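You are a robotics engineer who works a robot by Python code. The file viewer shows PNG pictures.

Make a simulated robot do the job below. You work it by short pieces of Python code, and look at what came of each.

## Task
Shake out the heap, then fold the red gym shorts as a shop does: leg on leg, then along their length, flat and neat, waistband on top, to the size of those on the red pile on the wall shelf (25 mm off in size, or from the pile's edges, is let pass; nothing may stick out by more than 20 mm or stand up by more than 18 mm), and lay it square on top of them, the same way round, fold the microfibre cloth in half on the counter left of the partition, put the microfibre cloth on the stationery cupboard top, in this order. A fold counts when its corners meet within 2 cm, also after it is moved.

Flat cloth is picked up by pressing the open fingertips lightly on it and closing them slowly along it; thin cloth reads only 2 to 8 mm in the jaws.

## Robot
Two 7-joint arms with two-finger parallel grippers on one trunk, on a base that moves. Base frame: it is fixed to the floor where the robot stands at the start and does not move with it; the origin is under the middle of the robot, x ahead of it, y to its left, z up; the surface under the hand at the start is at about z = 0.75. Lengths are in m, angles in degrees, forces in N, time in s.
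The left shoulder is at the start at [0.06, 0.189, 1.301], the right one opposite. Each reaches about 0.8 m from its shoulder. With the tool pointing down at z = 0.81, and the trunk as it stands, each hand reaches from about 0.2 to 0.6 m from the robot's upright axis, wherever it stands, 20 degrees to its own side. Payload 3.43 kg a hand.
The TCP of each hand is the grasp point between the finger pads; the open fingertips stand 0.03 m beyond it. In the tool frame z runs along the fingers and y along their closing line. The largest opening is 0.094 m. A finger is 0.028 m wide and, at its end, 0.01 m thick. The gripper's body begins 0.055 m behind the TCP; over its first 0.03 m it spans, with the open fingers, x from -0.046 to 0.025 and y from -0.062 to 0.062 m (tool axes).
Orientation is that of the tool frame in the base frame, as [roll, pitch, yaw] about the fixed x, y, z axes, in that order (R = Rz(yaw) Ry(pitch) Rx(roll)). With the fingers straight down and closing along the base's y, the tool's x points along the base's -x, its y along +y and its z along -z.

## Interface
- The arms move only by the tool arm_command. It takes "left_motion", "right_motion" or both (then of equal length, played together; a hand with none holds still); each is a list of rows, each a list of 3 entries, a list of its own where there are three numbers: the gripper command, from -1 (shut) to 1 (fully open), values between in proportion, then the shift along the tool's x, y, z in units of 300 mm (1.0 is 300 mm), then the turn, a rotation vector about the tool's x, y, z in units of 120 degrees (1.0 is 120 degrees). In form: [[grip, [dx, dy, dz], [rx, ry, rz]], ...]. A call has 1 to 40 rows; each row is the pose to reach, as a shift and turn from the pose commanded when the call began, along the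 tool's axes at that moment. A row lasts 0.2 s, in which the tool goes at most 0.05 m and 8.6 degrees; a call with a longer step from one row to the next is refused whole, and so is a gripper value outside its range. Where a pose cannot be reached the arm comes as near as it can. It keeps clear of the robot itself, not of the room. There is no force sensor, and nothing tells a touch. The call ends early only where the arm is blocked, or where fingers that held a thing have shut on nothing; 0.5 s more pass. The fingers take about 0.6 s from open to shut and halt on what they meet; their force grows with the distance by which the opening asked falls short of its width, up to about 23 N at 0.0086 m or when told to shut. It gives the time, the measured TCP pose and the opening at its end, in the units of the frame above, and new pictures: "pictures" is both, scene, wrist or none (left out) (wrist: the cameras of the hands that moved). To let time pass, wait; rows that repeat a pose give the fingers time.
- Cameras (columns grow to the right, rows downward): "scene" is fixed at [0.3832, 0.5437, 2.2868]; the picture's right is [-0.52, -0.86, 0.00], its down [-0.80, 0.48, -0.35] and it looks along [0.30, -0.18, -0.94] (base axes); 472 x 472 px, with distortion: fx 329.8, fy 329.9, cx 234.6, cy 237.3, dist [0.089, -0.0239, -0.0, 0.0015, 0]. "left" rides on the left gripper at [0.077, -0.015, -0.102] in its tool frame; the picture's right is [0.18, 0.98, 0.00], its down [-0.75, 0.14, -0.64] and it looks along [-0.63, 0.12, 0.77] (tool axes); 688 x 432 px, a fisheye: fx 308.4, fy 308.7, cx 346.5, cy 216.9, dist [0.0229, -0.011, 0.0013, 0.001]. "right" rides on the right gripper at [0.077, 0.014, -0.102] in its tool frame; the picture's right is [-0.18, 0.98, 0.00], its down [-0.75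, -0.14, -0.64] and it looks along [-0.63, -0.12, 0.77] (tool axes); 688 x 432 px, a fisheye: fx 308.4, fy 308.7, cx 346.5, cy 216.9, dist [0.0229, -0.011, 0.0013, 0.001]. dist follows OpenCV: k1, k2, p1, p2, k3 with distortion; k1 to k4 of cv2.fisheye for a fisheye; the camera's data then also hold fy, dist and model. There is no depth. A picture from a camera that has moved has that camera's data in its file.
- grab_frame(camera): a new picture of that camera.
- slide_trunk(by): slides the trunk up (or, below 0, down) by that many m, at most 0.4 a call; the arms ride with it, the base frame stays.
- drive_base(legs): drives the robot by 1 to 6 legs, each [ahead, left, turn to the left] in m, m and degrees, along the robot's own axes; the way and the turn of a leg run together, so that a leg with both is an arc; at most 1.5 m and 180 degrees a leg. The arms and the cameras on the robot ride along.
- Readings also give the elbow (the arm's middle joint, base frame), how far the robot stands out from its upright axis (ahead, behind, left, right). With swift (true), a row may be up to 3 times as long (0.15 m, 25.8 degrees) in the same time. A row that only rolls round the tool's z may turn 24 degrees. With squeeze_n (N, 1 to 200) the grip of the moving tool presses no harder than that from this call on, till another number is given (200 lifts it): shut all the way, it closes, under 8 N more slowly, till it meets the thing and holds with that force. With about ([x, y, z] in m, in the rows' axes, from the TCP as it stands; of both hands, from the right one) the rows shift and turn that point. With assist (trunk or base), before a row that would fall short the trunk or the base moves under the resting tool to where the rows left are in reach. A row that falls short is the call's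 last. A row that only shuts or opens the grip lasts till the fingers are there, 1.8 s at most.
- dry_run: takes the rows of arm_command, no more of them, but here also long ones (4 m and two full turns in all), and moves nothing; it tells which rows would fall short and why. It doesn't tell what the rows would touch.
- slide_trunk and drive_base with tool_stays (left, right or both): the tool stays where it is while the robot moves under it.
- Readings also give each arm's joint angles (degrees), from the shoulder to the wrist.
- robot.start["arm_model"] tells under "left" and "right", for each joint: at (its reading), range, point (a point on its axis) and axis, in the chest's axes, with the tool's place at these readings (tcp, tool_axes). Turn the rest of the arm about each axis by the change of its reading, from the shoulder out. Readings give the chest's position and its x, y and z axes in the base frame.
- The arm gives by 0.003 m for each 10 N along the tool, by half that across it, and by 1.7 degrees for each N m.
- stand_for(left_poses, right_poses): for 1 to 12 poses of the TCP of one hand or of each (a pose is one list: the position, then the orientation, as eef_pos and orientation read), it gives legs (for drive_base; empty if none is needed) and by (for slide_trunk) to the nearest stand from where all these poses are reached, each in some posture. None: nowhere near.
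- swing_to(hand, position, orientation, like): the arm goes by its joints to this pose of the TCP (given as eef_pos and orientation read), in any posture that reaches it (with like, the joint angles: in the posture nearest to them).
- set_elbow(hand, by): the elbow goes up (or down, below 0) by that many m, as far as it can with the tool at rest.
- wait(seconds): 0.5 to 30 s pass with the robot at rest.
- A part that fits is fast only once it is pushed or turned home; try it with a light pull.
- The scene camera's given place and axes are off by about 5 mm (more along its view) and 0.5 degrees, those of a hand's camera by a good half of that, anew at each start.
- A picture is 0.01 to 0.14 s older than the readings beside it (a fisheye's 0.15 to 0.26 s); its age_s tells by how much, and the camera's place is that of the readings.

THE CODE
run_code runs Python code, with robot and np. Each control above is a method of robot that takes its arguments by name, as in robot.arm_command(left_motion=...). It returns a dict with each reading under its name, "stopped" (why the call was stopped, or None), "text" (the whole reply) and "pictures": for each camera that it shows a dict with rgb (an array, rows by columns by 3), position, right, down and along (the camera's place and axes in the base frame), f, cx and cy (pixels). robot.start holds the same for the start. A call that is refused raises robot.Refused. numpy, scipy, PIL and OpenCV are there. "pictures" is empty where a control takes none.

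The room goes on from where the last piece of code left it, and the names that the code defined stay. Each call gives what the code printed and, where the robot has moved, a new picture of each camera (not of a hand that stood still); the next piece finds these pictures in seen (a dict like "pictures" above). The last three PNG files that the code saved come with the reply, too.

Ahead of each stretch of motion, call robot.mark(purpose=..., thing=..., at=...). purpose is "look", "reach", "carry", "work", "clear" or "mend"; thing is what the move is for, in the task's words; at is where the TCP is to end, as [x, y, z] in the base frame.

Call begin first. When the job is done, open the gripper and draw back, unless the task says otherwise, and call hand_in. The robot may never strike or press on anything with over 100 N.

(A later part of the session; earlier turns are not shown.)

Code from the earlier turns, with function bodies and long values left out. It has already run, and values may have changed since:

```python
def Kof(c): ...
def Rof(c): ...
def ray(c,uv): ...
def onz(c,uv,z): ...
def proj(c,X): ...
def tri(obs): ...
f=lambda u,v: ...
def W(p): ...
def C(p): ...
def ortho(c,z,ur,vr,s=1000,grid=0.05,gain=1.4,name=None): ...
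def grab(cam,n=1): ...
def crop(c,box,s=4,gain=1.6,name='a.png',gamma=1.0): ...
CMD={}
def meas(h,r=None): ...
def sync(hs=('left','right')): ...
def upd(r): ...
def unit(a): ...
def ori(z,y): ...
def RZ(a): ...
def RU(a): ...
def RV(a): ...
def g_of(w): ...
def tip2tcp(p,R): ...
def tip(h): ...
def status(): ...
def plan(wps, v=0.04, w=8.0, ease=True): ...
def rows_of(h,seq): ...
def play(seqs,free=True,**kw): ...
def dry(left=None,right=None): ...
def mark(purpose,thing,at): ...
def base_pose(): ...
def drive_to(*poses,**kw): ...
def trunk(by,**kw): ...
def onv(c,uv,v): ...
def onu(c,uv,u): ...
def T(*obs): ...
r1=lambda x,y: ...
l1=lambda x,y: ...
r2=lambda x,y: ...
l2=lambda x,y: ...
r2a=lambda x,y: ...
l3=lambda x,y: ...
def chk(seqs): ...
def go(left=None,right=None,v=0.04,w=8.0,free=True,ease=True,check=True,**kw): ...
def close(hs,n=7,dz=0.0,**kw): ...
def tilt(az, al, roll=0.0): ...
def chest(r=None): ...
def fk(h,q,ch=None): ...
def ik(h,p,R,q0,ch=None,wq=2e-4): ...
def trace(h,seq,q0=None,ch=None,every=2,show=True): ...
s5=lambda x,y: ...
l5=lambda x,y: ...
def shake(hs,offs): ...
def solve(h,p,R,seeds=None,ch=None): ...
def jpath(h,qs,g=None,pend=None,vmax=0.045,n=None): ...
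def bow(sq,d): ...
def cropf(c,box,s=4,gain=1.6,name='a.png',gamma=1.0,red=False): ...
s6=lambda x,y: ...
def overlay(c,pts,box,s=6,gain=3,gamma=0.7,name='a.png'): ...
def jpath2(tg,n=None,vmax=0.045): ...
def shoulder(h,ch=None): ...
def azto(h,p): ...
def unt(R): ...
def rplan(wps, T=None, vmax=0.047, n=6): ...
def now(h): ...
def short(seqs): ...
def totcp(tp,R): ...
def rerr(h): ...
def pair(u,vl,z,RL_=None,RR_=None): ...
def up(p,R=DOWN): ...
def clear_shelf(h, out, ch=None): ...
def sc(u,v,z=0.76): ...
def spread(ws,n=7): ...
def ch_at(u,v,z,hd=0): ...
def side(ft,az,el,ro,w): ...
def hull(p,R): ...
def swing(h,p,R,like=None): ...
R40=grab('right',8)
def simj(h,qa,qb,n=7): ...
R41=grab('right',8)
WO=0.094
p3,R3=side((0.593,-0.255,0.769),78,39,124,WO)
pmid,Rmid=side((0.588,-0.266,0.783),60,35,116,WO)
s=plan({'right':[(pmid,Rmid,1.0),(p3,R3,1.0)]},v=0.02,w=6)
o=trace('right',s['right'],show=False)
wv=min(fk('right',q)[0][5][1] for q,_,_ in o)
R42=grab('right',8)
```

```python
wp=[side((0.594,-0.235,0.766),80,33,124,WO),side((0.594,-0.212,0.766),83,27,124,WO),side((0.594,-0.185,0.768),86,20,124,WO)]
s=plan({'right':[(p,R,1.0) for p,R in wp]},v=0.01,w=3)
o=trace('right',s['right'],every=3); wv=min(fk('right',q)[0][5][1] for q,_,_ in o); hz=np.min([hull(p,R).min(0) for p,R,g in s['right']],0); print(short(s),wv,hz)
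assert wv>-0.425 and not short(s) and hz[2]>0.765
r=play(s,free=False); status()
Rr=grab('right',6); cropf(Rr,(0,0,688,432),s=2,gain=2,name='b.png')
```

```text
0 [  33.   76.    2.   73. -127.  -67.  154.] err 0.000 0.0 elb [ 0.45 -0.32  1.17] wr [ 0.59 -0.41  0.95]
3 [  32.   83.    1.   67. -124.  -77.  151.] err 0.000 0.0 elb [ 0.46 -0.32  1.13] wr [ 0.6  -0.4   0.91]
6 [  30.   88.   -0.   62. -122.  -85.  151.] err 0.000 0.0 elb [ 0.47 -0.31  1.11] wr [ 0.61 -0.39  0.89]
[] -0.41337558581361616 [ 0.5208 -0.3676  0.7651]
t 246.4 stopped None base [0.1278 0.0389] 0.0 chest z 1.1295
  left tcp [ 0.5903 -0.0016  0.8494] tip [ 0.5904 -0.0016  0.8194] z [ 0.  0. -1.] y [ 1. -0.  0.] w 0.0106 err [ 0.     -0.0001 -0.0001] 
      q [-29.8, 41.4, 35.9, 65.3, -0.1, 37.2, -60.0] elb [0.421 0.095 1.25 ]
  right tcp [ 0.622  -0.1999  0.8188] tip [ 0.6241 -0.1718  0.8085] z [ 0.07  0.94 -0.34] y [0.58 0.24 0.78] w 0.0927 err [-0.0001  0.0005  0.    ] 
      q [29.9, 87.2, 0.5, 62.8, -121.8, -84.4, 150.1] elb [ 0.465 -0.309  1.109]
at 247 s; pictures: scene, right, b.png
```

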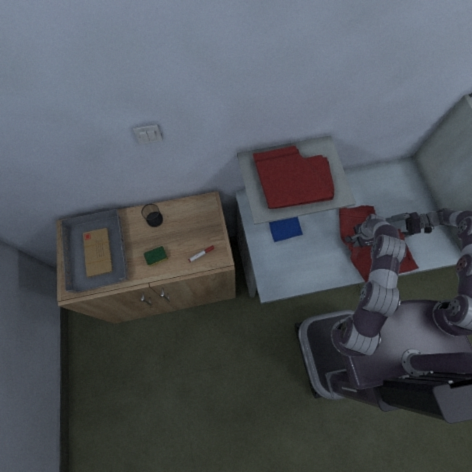

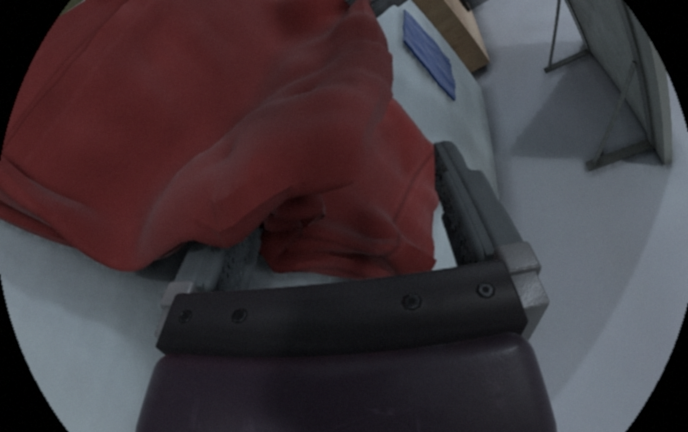

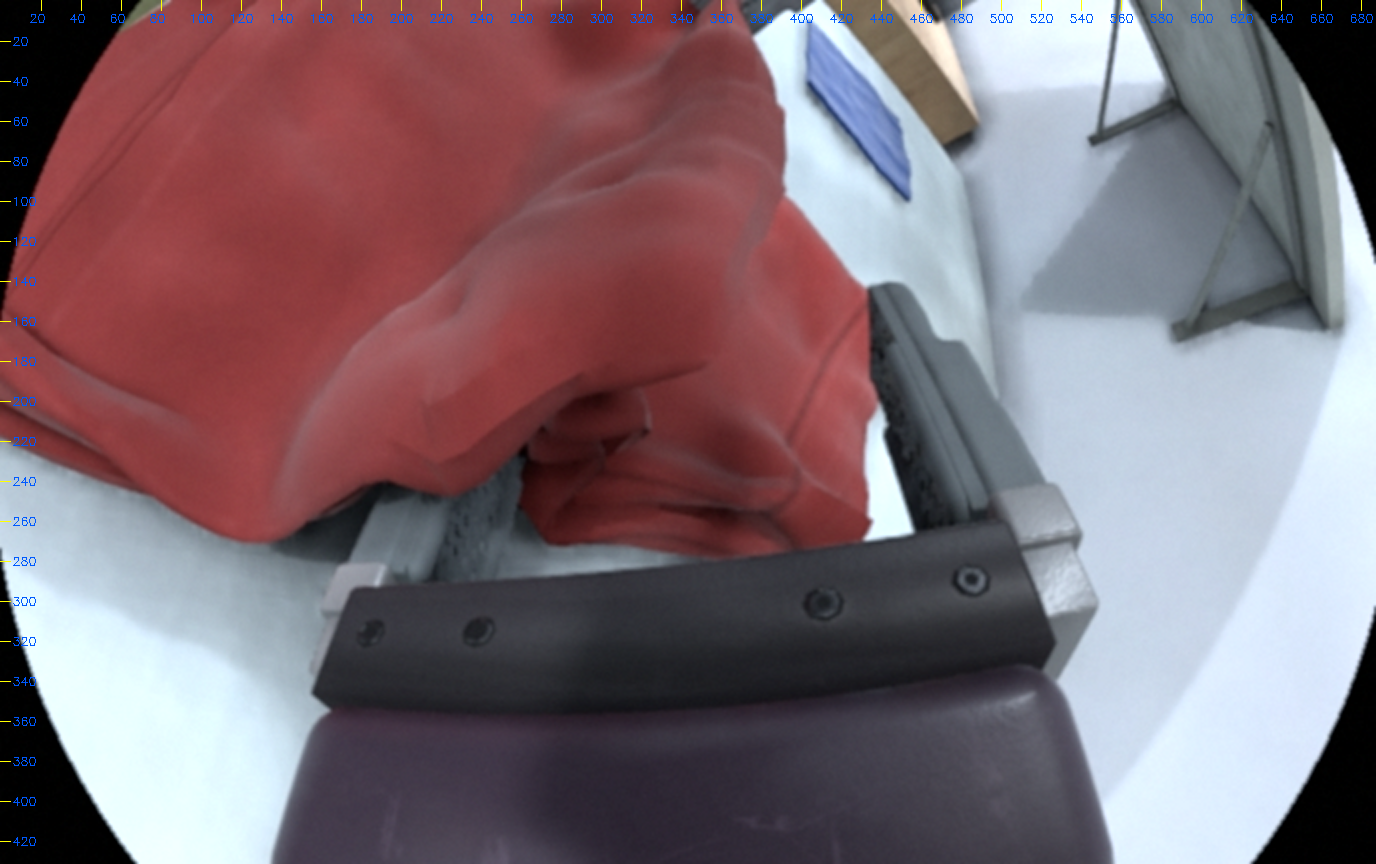

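```python
wp=[side((0.598,-0.176,0.785),88,14,130,WO),side((0.601,-0.168,0.808),90,6,137,WO),side((0.596,-0.168,0.828),90,2,138,WO)]
s=plan({'right':[(p,R,1.0) for p,R in wp]},v=0.01,w=3)
o=trace('right',s['right'],every=3); wv=min(fk('right',q)[0][5][1] for q,_,_ in o); hz=np.min([hull(p,R).min(0) for p,R,g in s['right']],0); print(short(s),wv,hz)
assert wv>-0.425 and not short(s) and hz[2]>0.762
r=play(s); status()
Rr=grab('right',6); cropf(Rr,(0,0,688,432),s=2,gain=2,name='b.png')
```

```text
0 [  30.   89.   -0.   61. -122.  -86.  152.] err 0.000 0.0 elb [ 0.47 -0.31  1.1 ] wr [ 0.61 -0.39  0.89]
3 [  29.   95.   -4.   53. -120.  -95.  163.] err 0.000 0.0 elb [ 0.47 -0.3   1.08] wr [ 0.63 -0.4   0.88]
6 [  29.  102.  -12.   52. -116. -103.  170.] err 0.003 1.1 elb [ 0.46 -0.3   1.06] wr [ 0.63 -0.4   0.87]
8 [  30.  101.  -12.   55. -115. -105.  170.] err 0.004 1.2 elb [ 0.46 -0.31  1.07] wr [ 0.63 -0.4   0.87]
[] -0.40012896804181625 [ 0.5288 -0.3243  0.7656]
t 248.6 stopped None base [0.1278 0.0389] 0.0 chest z 1.1295
  left tcp [ 0.5903 -0.0016  0.8495] tip [ 0.5904 -0.0016  0.8195] z [ 0.  0. -1.] y [ 1. -0.  0.] w 0.0106 err [ 0.     -0.0001  0.    ] 
      q [-29.8, 41.4, 35.9, 65.3, -0.1, 37.2, -60.0] elb [0.421 0.095 1.25 ]
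  right tcp [ 0.6346 -0.1964  0.8641] tip [ 0.6347 -0.1665  0.8629] z [ 0.    1.   -0.04] y [0.74 0.02 0.67] w 0.0927 err [0. 0. 0.] 
      q [29.4, 98.2, -5.1, 48.4, -115.1, -105.9, 171.9] elb [ 0.462 -0.303  1.064]
at 249 s; pictures: scene, right, b.png
```

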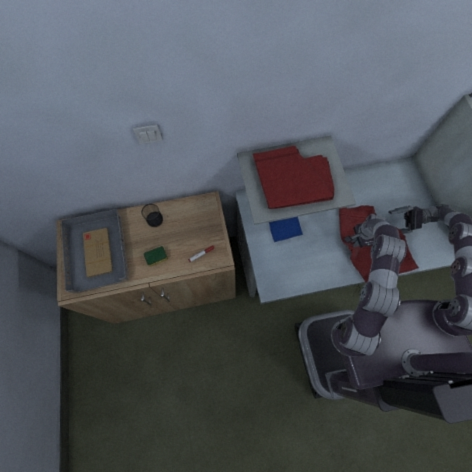

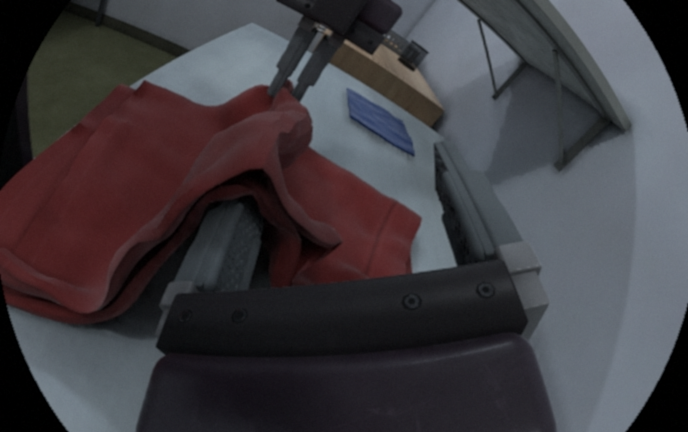

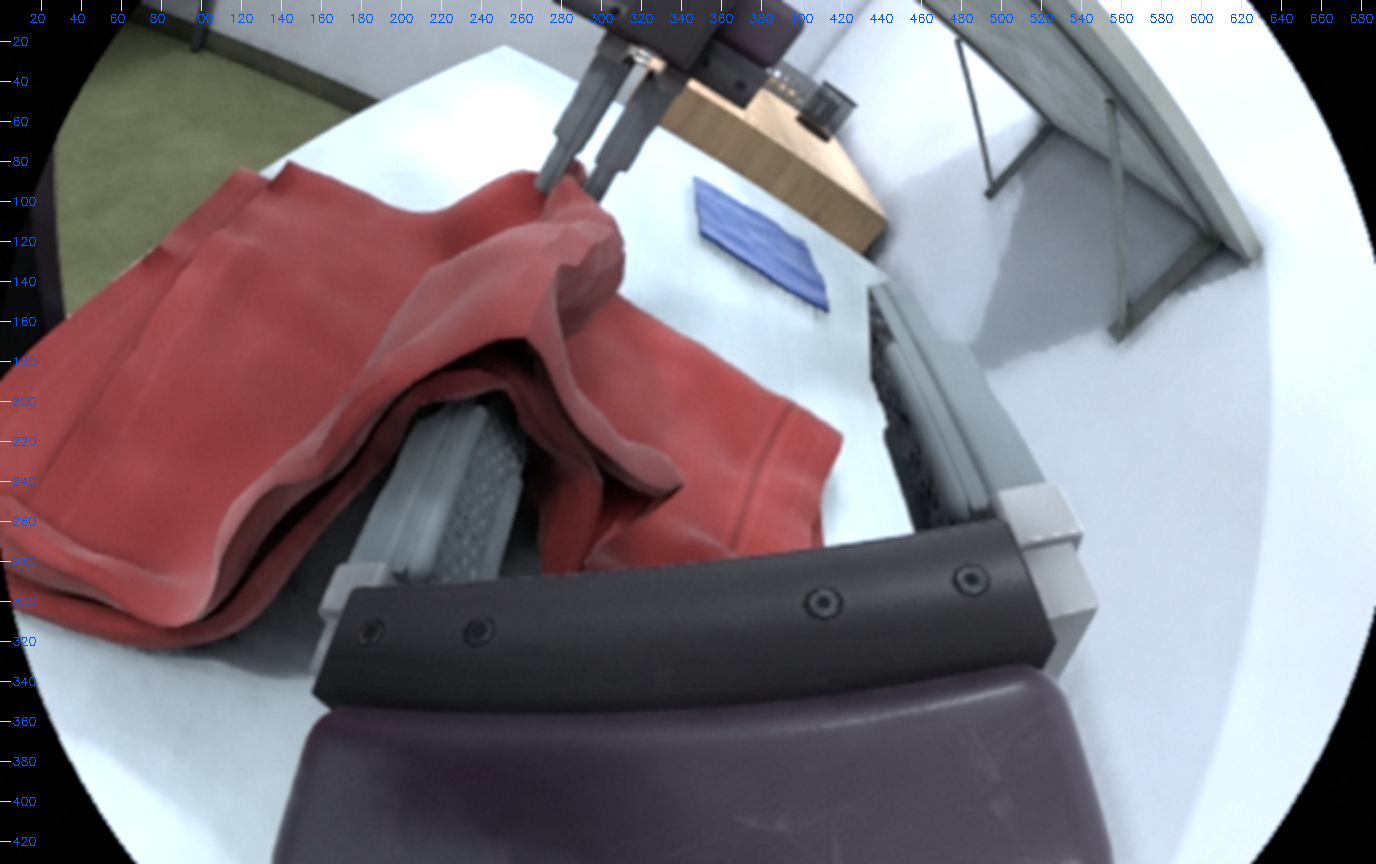

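```python
def rgo(*wps,w_=WO,v=0.01,w=4,left=None,look=True):
    d={'right':[side(ft,az,el,ro,w_)+(g_of(w_),) for ft,az,el,ro in wps]}
    if left is not None: d['left']=left
    s=plan(d,v=v,w=w); sh=short(s)
    hz=np.min([hull(p,R).min(0) for p,R,g in s['right']],0)
    assert not sh and hz[2]>0.762,(sh,hz)
    r=play(s)
    if r['stopped']: print(r['text'])
    print('q',r['right_joint angles'],'w',r['left_grip_width'],r['right_grip_width'])
    if look:
        global Rr
        Rr=grab('right',6); cropf(Rr,(0,0,688,432),s=2,gain=2,name='b.png')
rgo(((0.601,-0.17,0.812),89,5,135),((0.611,-0.168,0.797),88,9,132))
```

```text
q [28.5, 98.5, -4.8, 47.2, -116.7, -99.2, 166.6] w 0.0106 0.0927
at 250 s; pictures: scene, right, b.png
```

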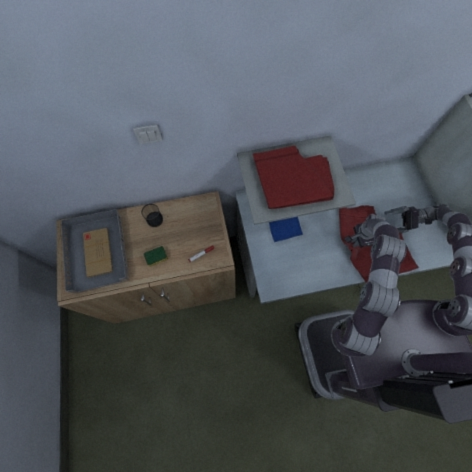

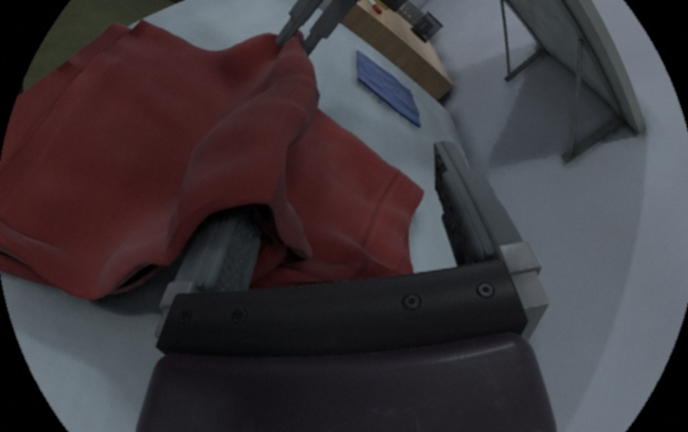

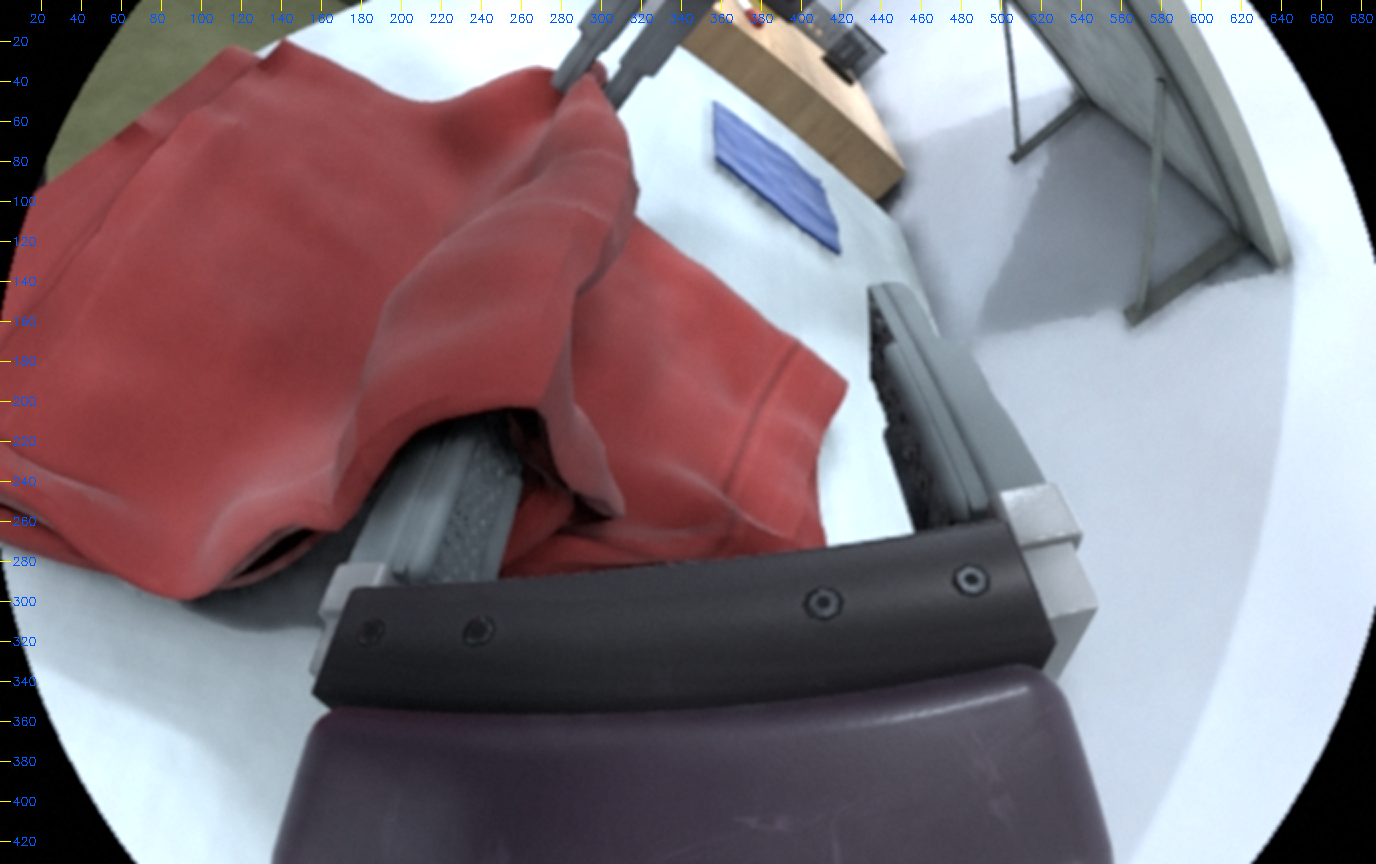

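```python
rgo(((0.625,-0.163,0.790),88,10,130),((0.642,-0.157,0.789),88,10,128),v=0.008)
```

```text
q [26.0, 106.5, -8.9, 34.6, -113.8, -100.1, 171.1] w 0.0106 0.0927
at 251 s; pictures: scene, right, b.png
```

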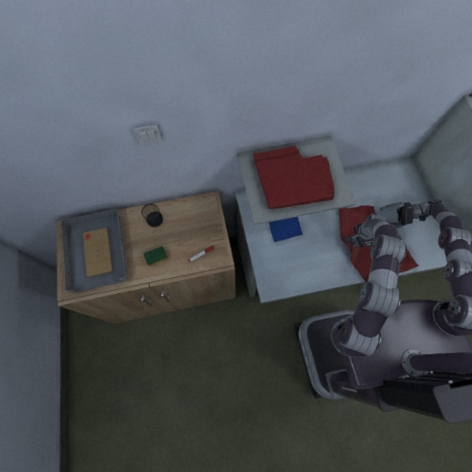

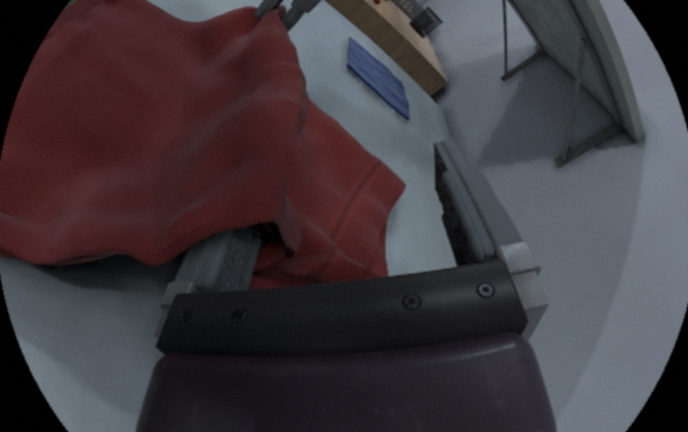

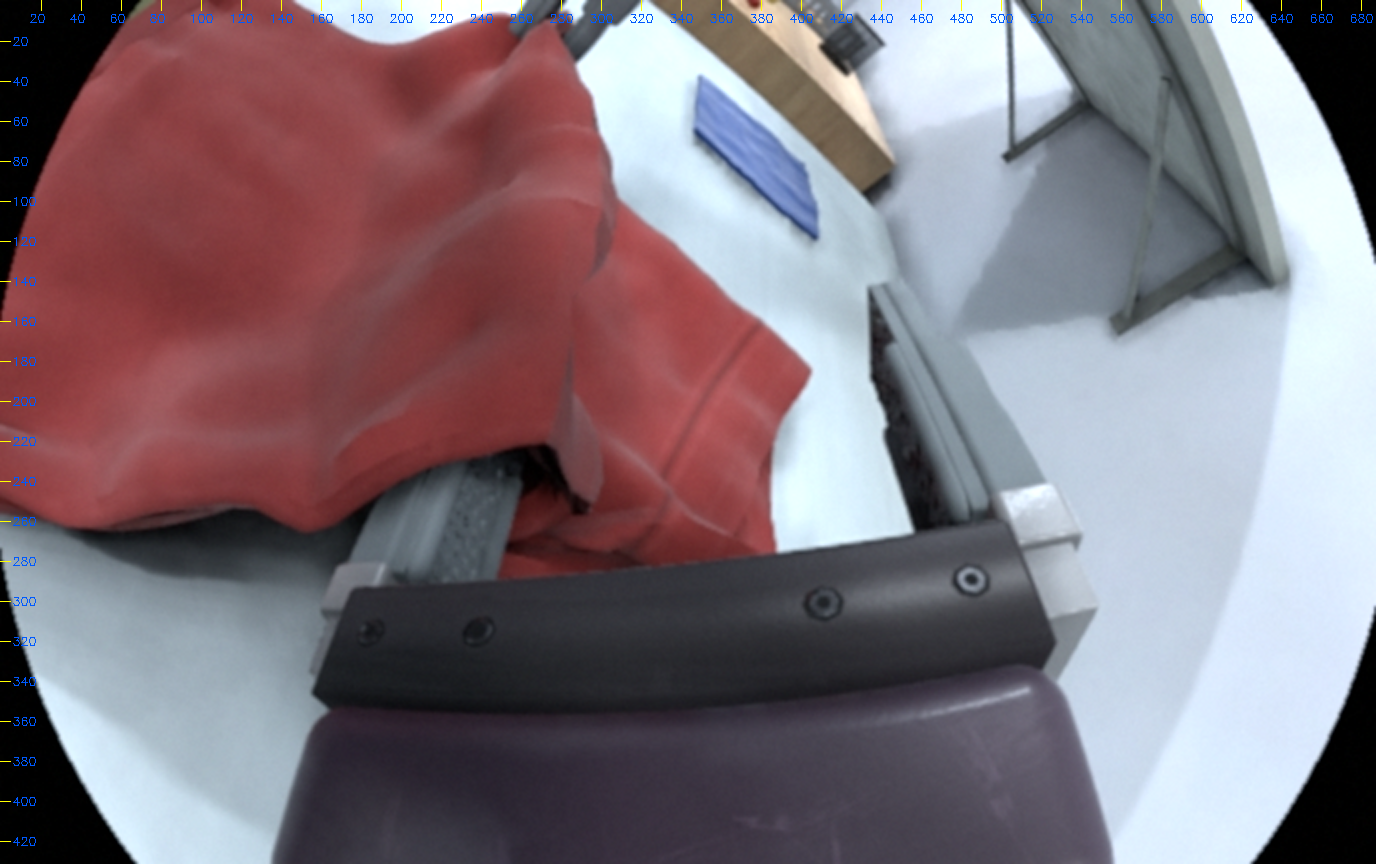

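```python
pL=CMD['left'][0].copy()
rgo(((0.636,-0.158,0.808),88,7,100),((0.61,-0.16,0.826),88,4,70),((0.575,-0.162,0.832),88,3,50),
    left=[(pL+[0,0,0.003],None,None),(pL+[-0.005,0,0.008],None,None),(pL+[-0.02,0,0.012],None,None)],v=0.012,w=6)
L=grab('left',4)
```

```text
q [35.1, 74.9, 14.9, 74.2, -122.9, -95.5, 63.4] w 0.0106 0.0927
at 254 s; pictures: scene, right, left, b.png
```

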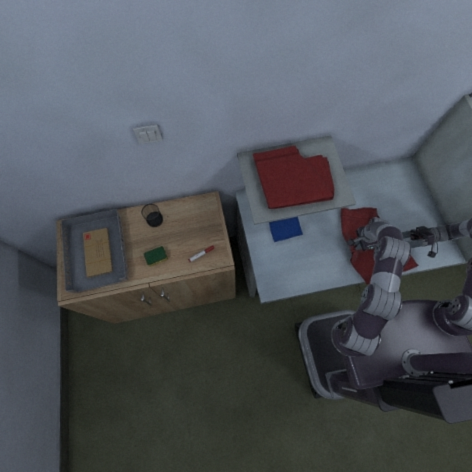

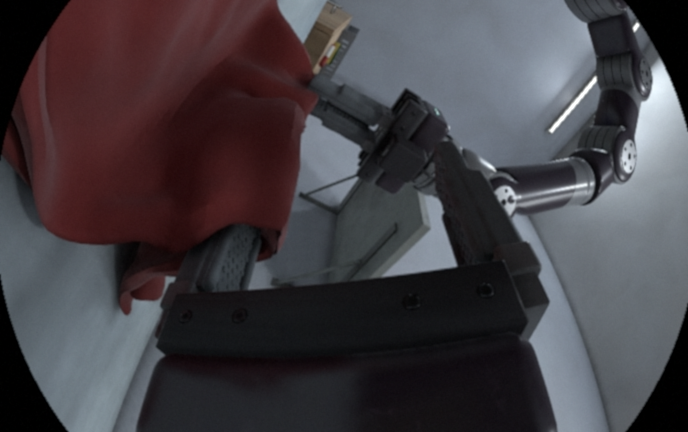

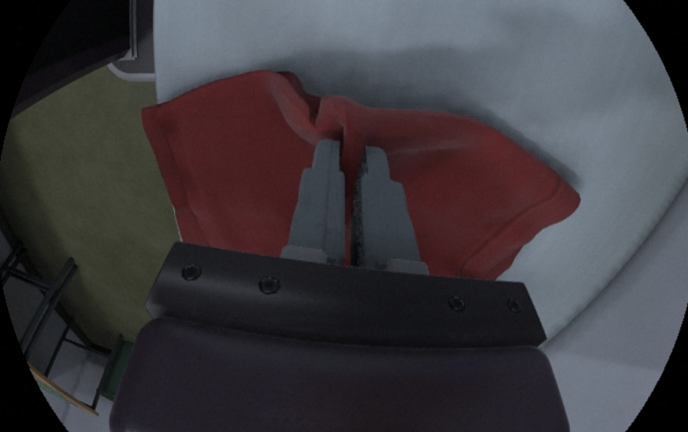

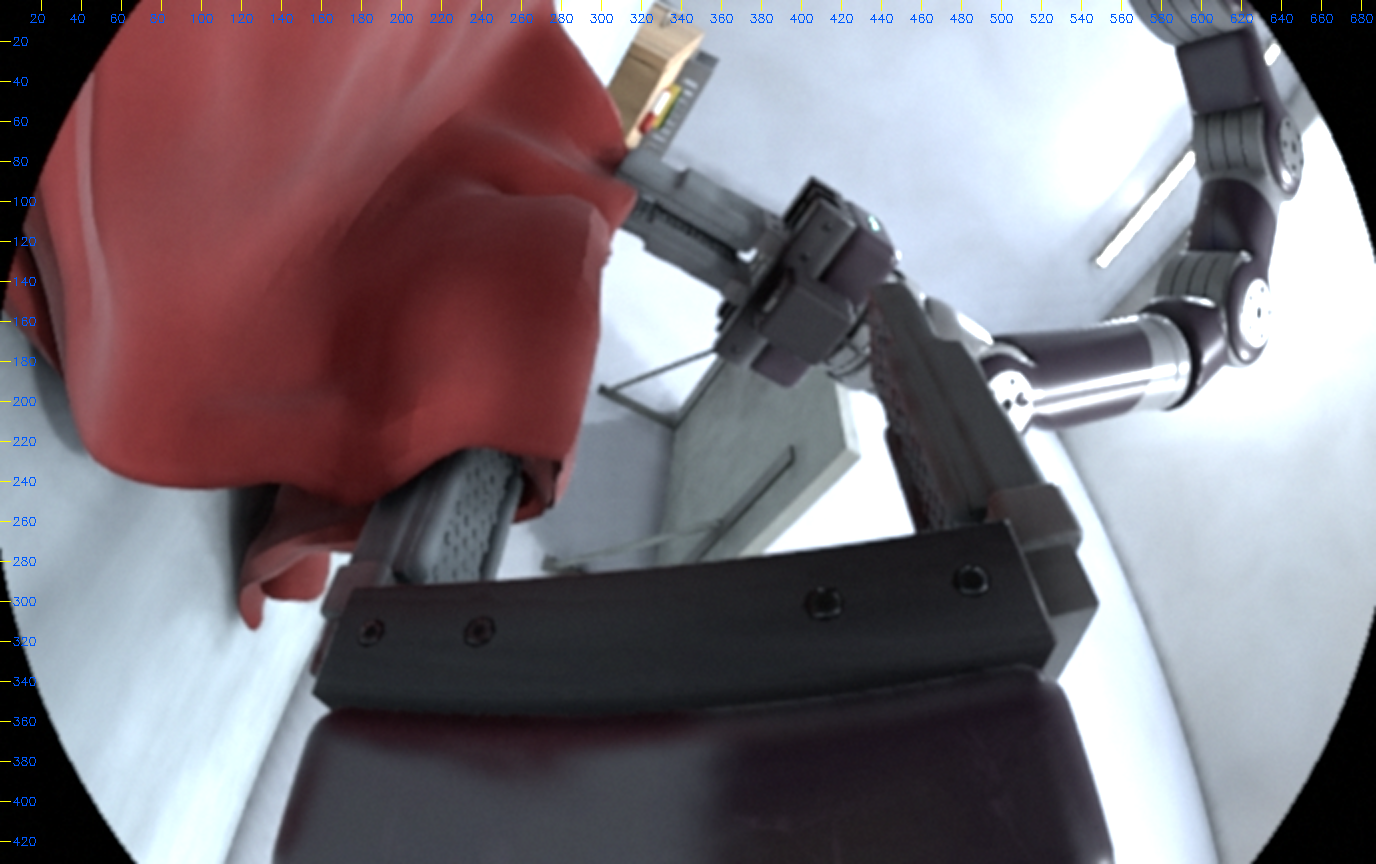

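```python
pL=CMD['left'][0].copy()
rgo(((0.52,-0.163,0.84),88,3,55),((0.47,-0.163,0.84),88,3,62),
    left=[(pL+[-0.05,0,0.004],None,None),(pL+[-0.10,0,0.004],None,None)],v=0.015,w=6)
L=grab('left',4); S=grab('scene',6); ortho(S,0.77,(0.30,0.85),(-0.35,0.1),s=1800,gain=1.8,name='c.png');
```

```text
q [44.5, 65.1, 22.7, 90.3, -132.9, -88.4, 63.2] w 0.0106 0.0927
at 263 s; pictures: scene, right, left, b.png, c.png
```

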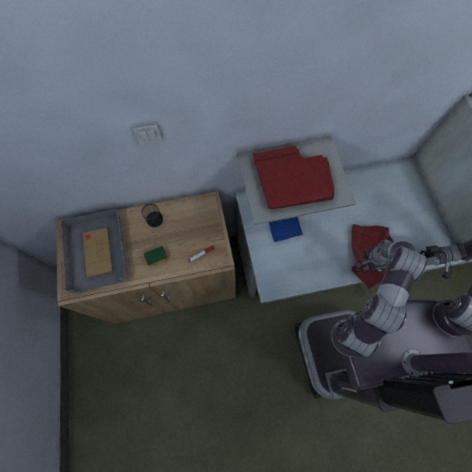

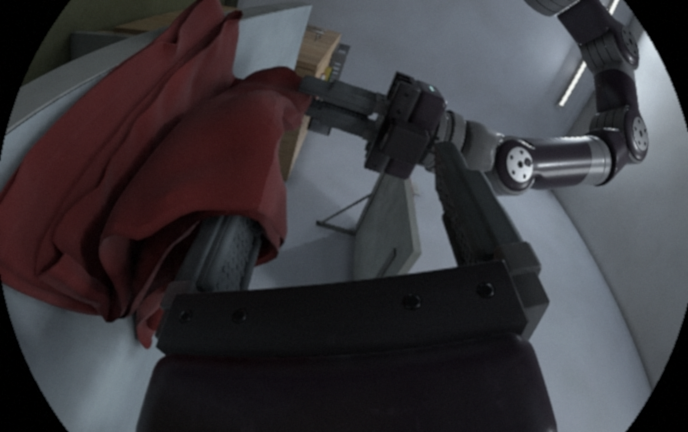

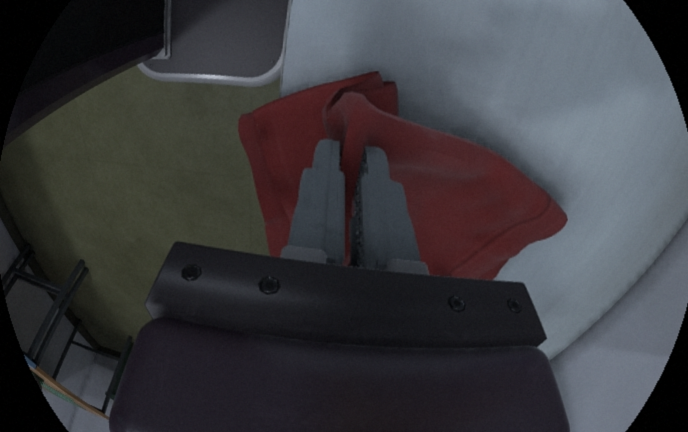

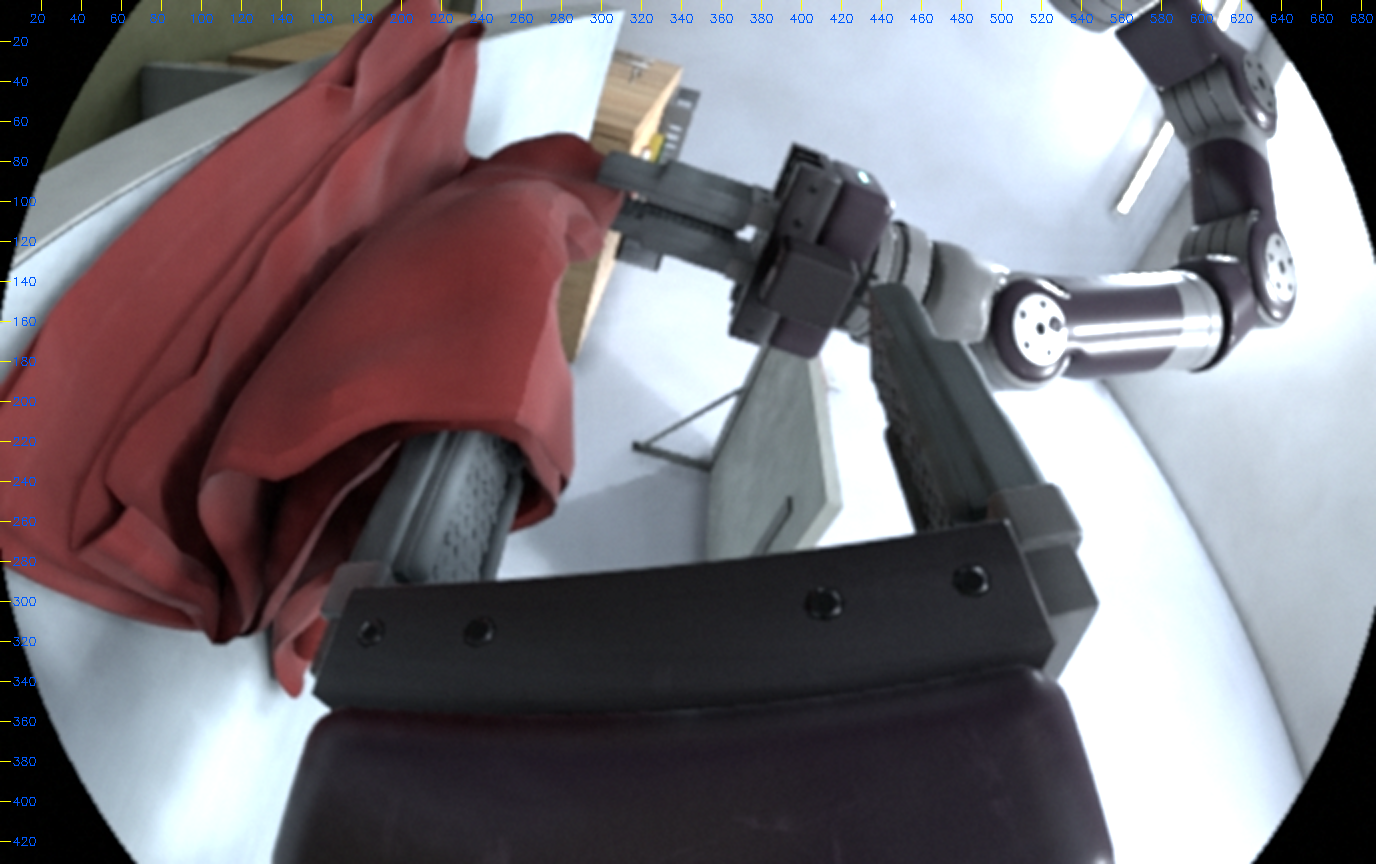

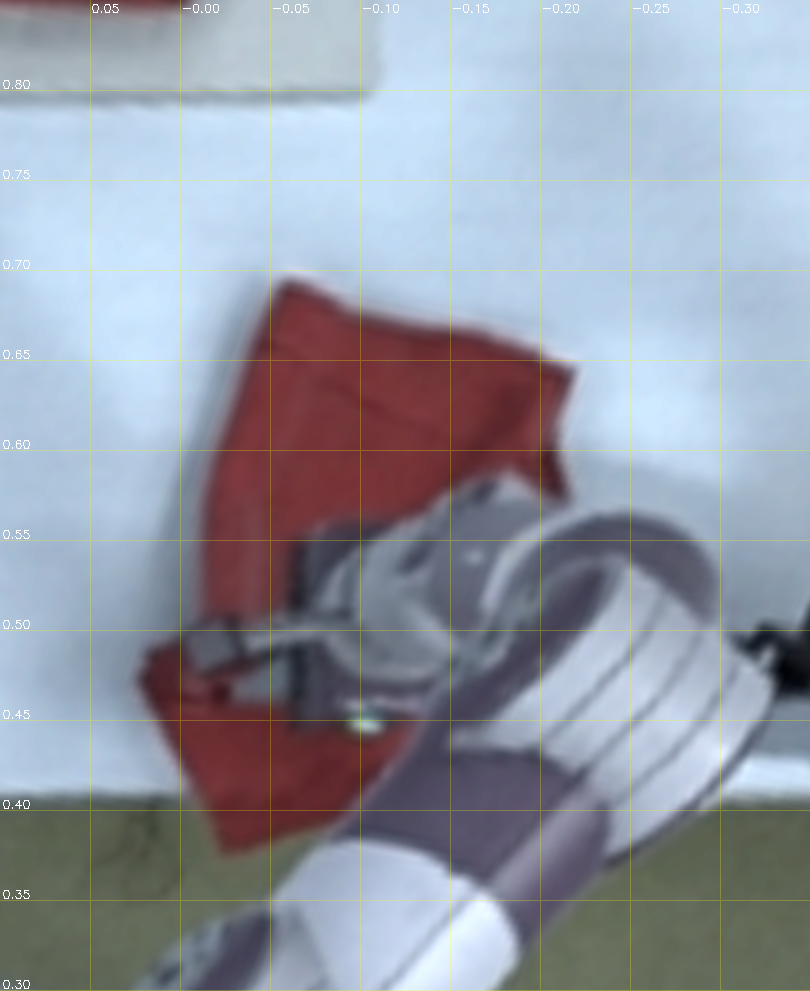

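```python
FT=np.array([0.47,-0.163,0.84])
ws=np.r_[np.linspace(WO,0.005,9)[1:]]
seq=[side(FT,88,3,62,w)+(g_of(w) if w>0.006 else -1.0,) for w in ws]; seq+= [seq[-1]]
assert chk({'right':seq})
r=play({'right':seq}); status()
Rr=grab('right',6); cropf(Rr,(0,0,688,432),s=2,gain=2,name='b.png')
```

```text
t 264.7 stopped None base [0.1278 0.0389] 0.0 chest z 1.1294
  left tcp [ 0.47   -0.0014  0.8656] tip [ 0.47   -0.0014  0.8356] z [-0.  0. -1.] y [ 1. -0. -0.] w 0.0106 err [-0.0001 -0.0001  0.0002] 
      q [-39.2, 21.3, 47.0, 87.5, -0.1, 24.0, -50.6] elb [0.358 0.091 1.304]
  right tcp [ 0.4655 -0.193   0.8482] tip [ 0.4665 -0.163   0.8467] z [ 0.03  1.   -0.05] y [-0.47  0.06  0.88] w 0.0068 err [0. 0. 0.] 
      q [42.4, 74.0, 20.3, 81.0, -130.7, -90.0, 65.5] elb [ 0.415 -0.358  1.127]
at 265 s; pictures: scene, right, b.png
```

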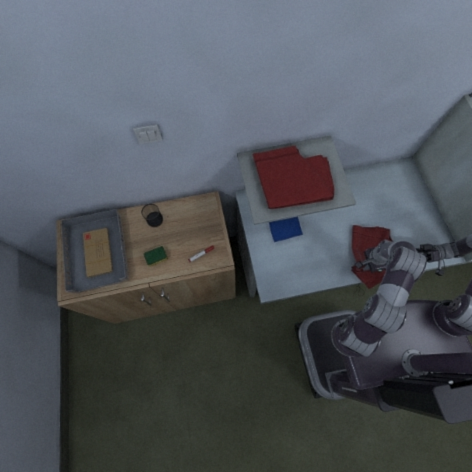

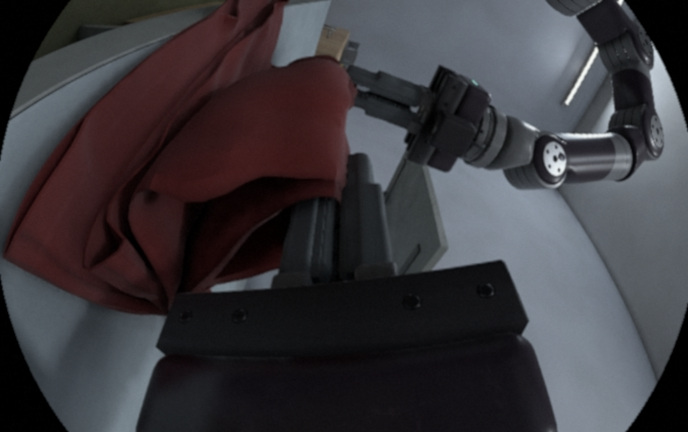

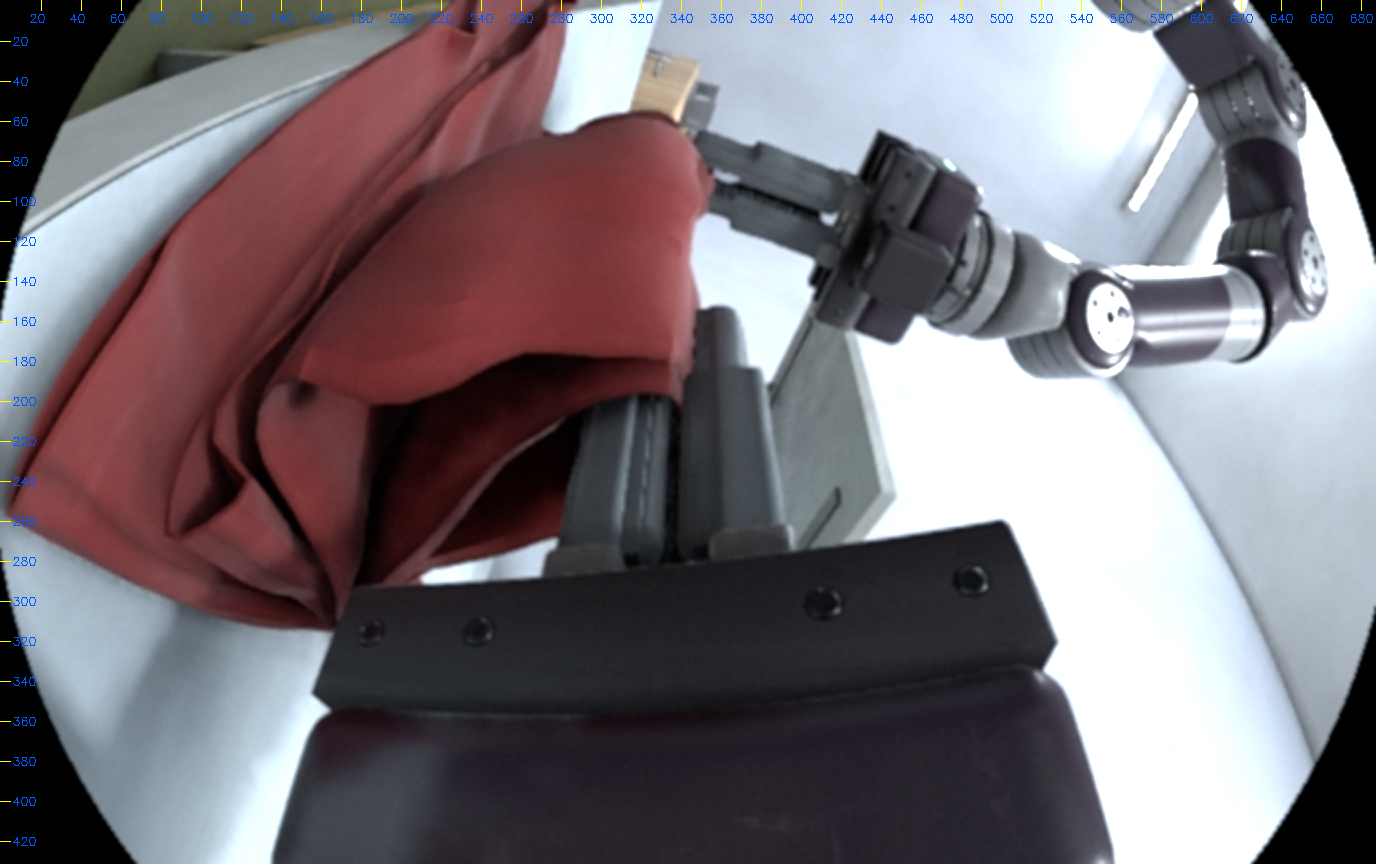

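```python
mark('work','red gym shorts',(0.48,0.035,1.15))
pL=CMD['left'][0].copy(); pR,RR_=CMD['right']
r=go(left=[(pL+[0.015,0.035,0.03],None,None)],right=[(pR+[0.005,0,0.035],None,None)],v=0.015)
r=trunk(0.22); status()
Rr=grab('right',6); cropf(Rr,(0,0,688,432),s=2,gain=2,name='b.png')
L=grab('left',4); cropf(L,(0,0,688,432),s=2,gain=2,name='a.png')
S=grab('scene',6); cropf(S,(300,190,460,320),s=7,gain=1.8,name='c.png')
```

```text
t 269.9 stopped None base [0.1278 0.0389] 0.0 chest z 1.3481
  left tcp [0.4859 0.0341 1.1142] tip [0.4859 0.0341 1.0842] z [-0.  0. -1.] y [ 1. -0. -0.] w 0.0106 err [0. 0. 0.] 
      q [-33.1, 15.6, 46.0, 91.7, 0.0, 26.5, -56.7] elb [0.355 0.119 1.546]
  right tcp [ 0.4707 -0.1925  1.1026] tip [ 0.4717 -0.1626  1.1011] z [ 0.03  1.   -0.05] y [-0.47  0.06  0.88] w 0.0068 err [0. 0. 0.] 
      q [41.9, 69.4, 16.5, 89.1, -130.1, -90.2, 65.8] elb [ 0.419 -0.357  1.381]
at 273 s; pictures: scene, right, left, b.png, a.png, c.png
```

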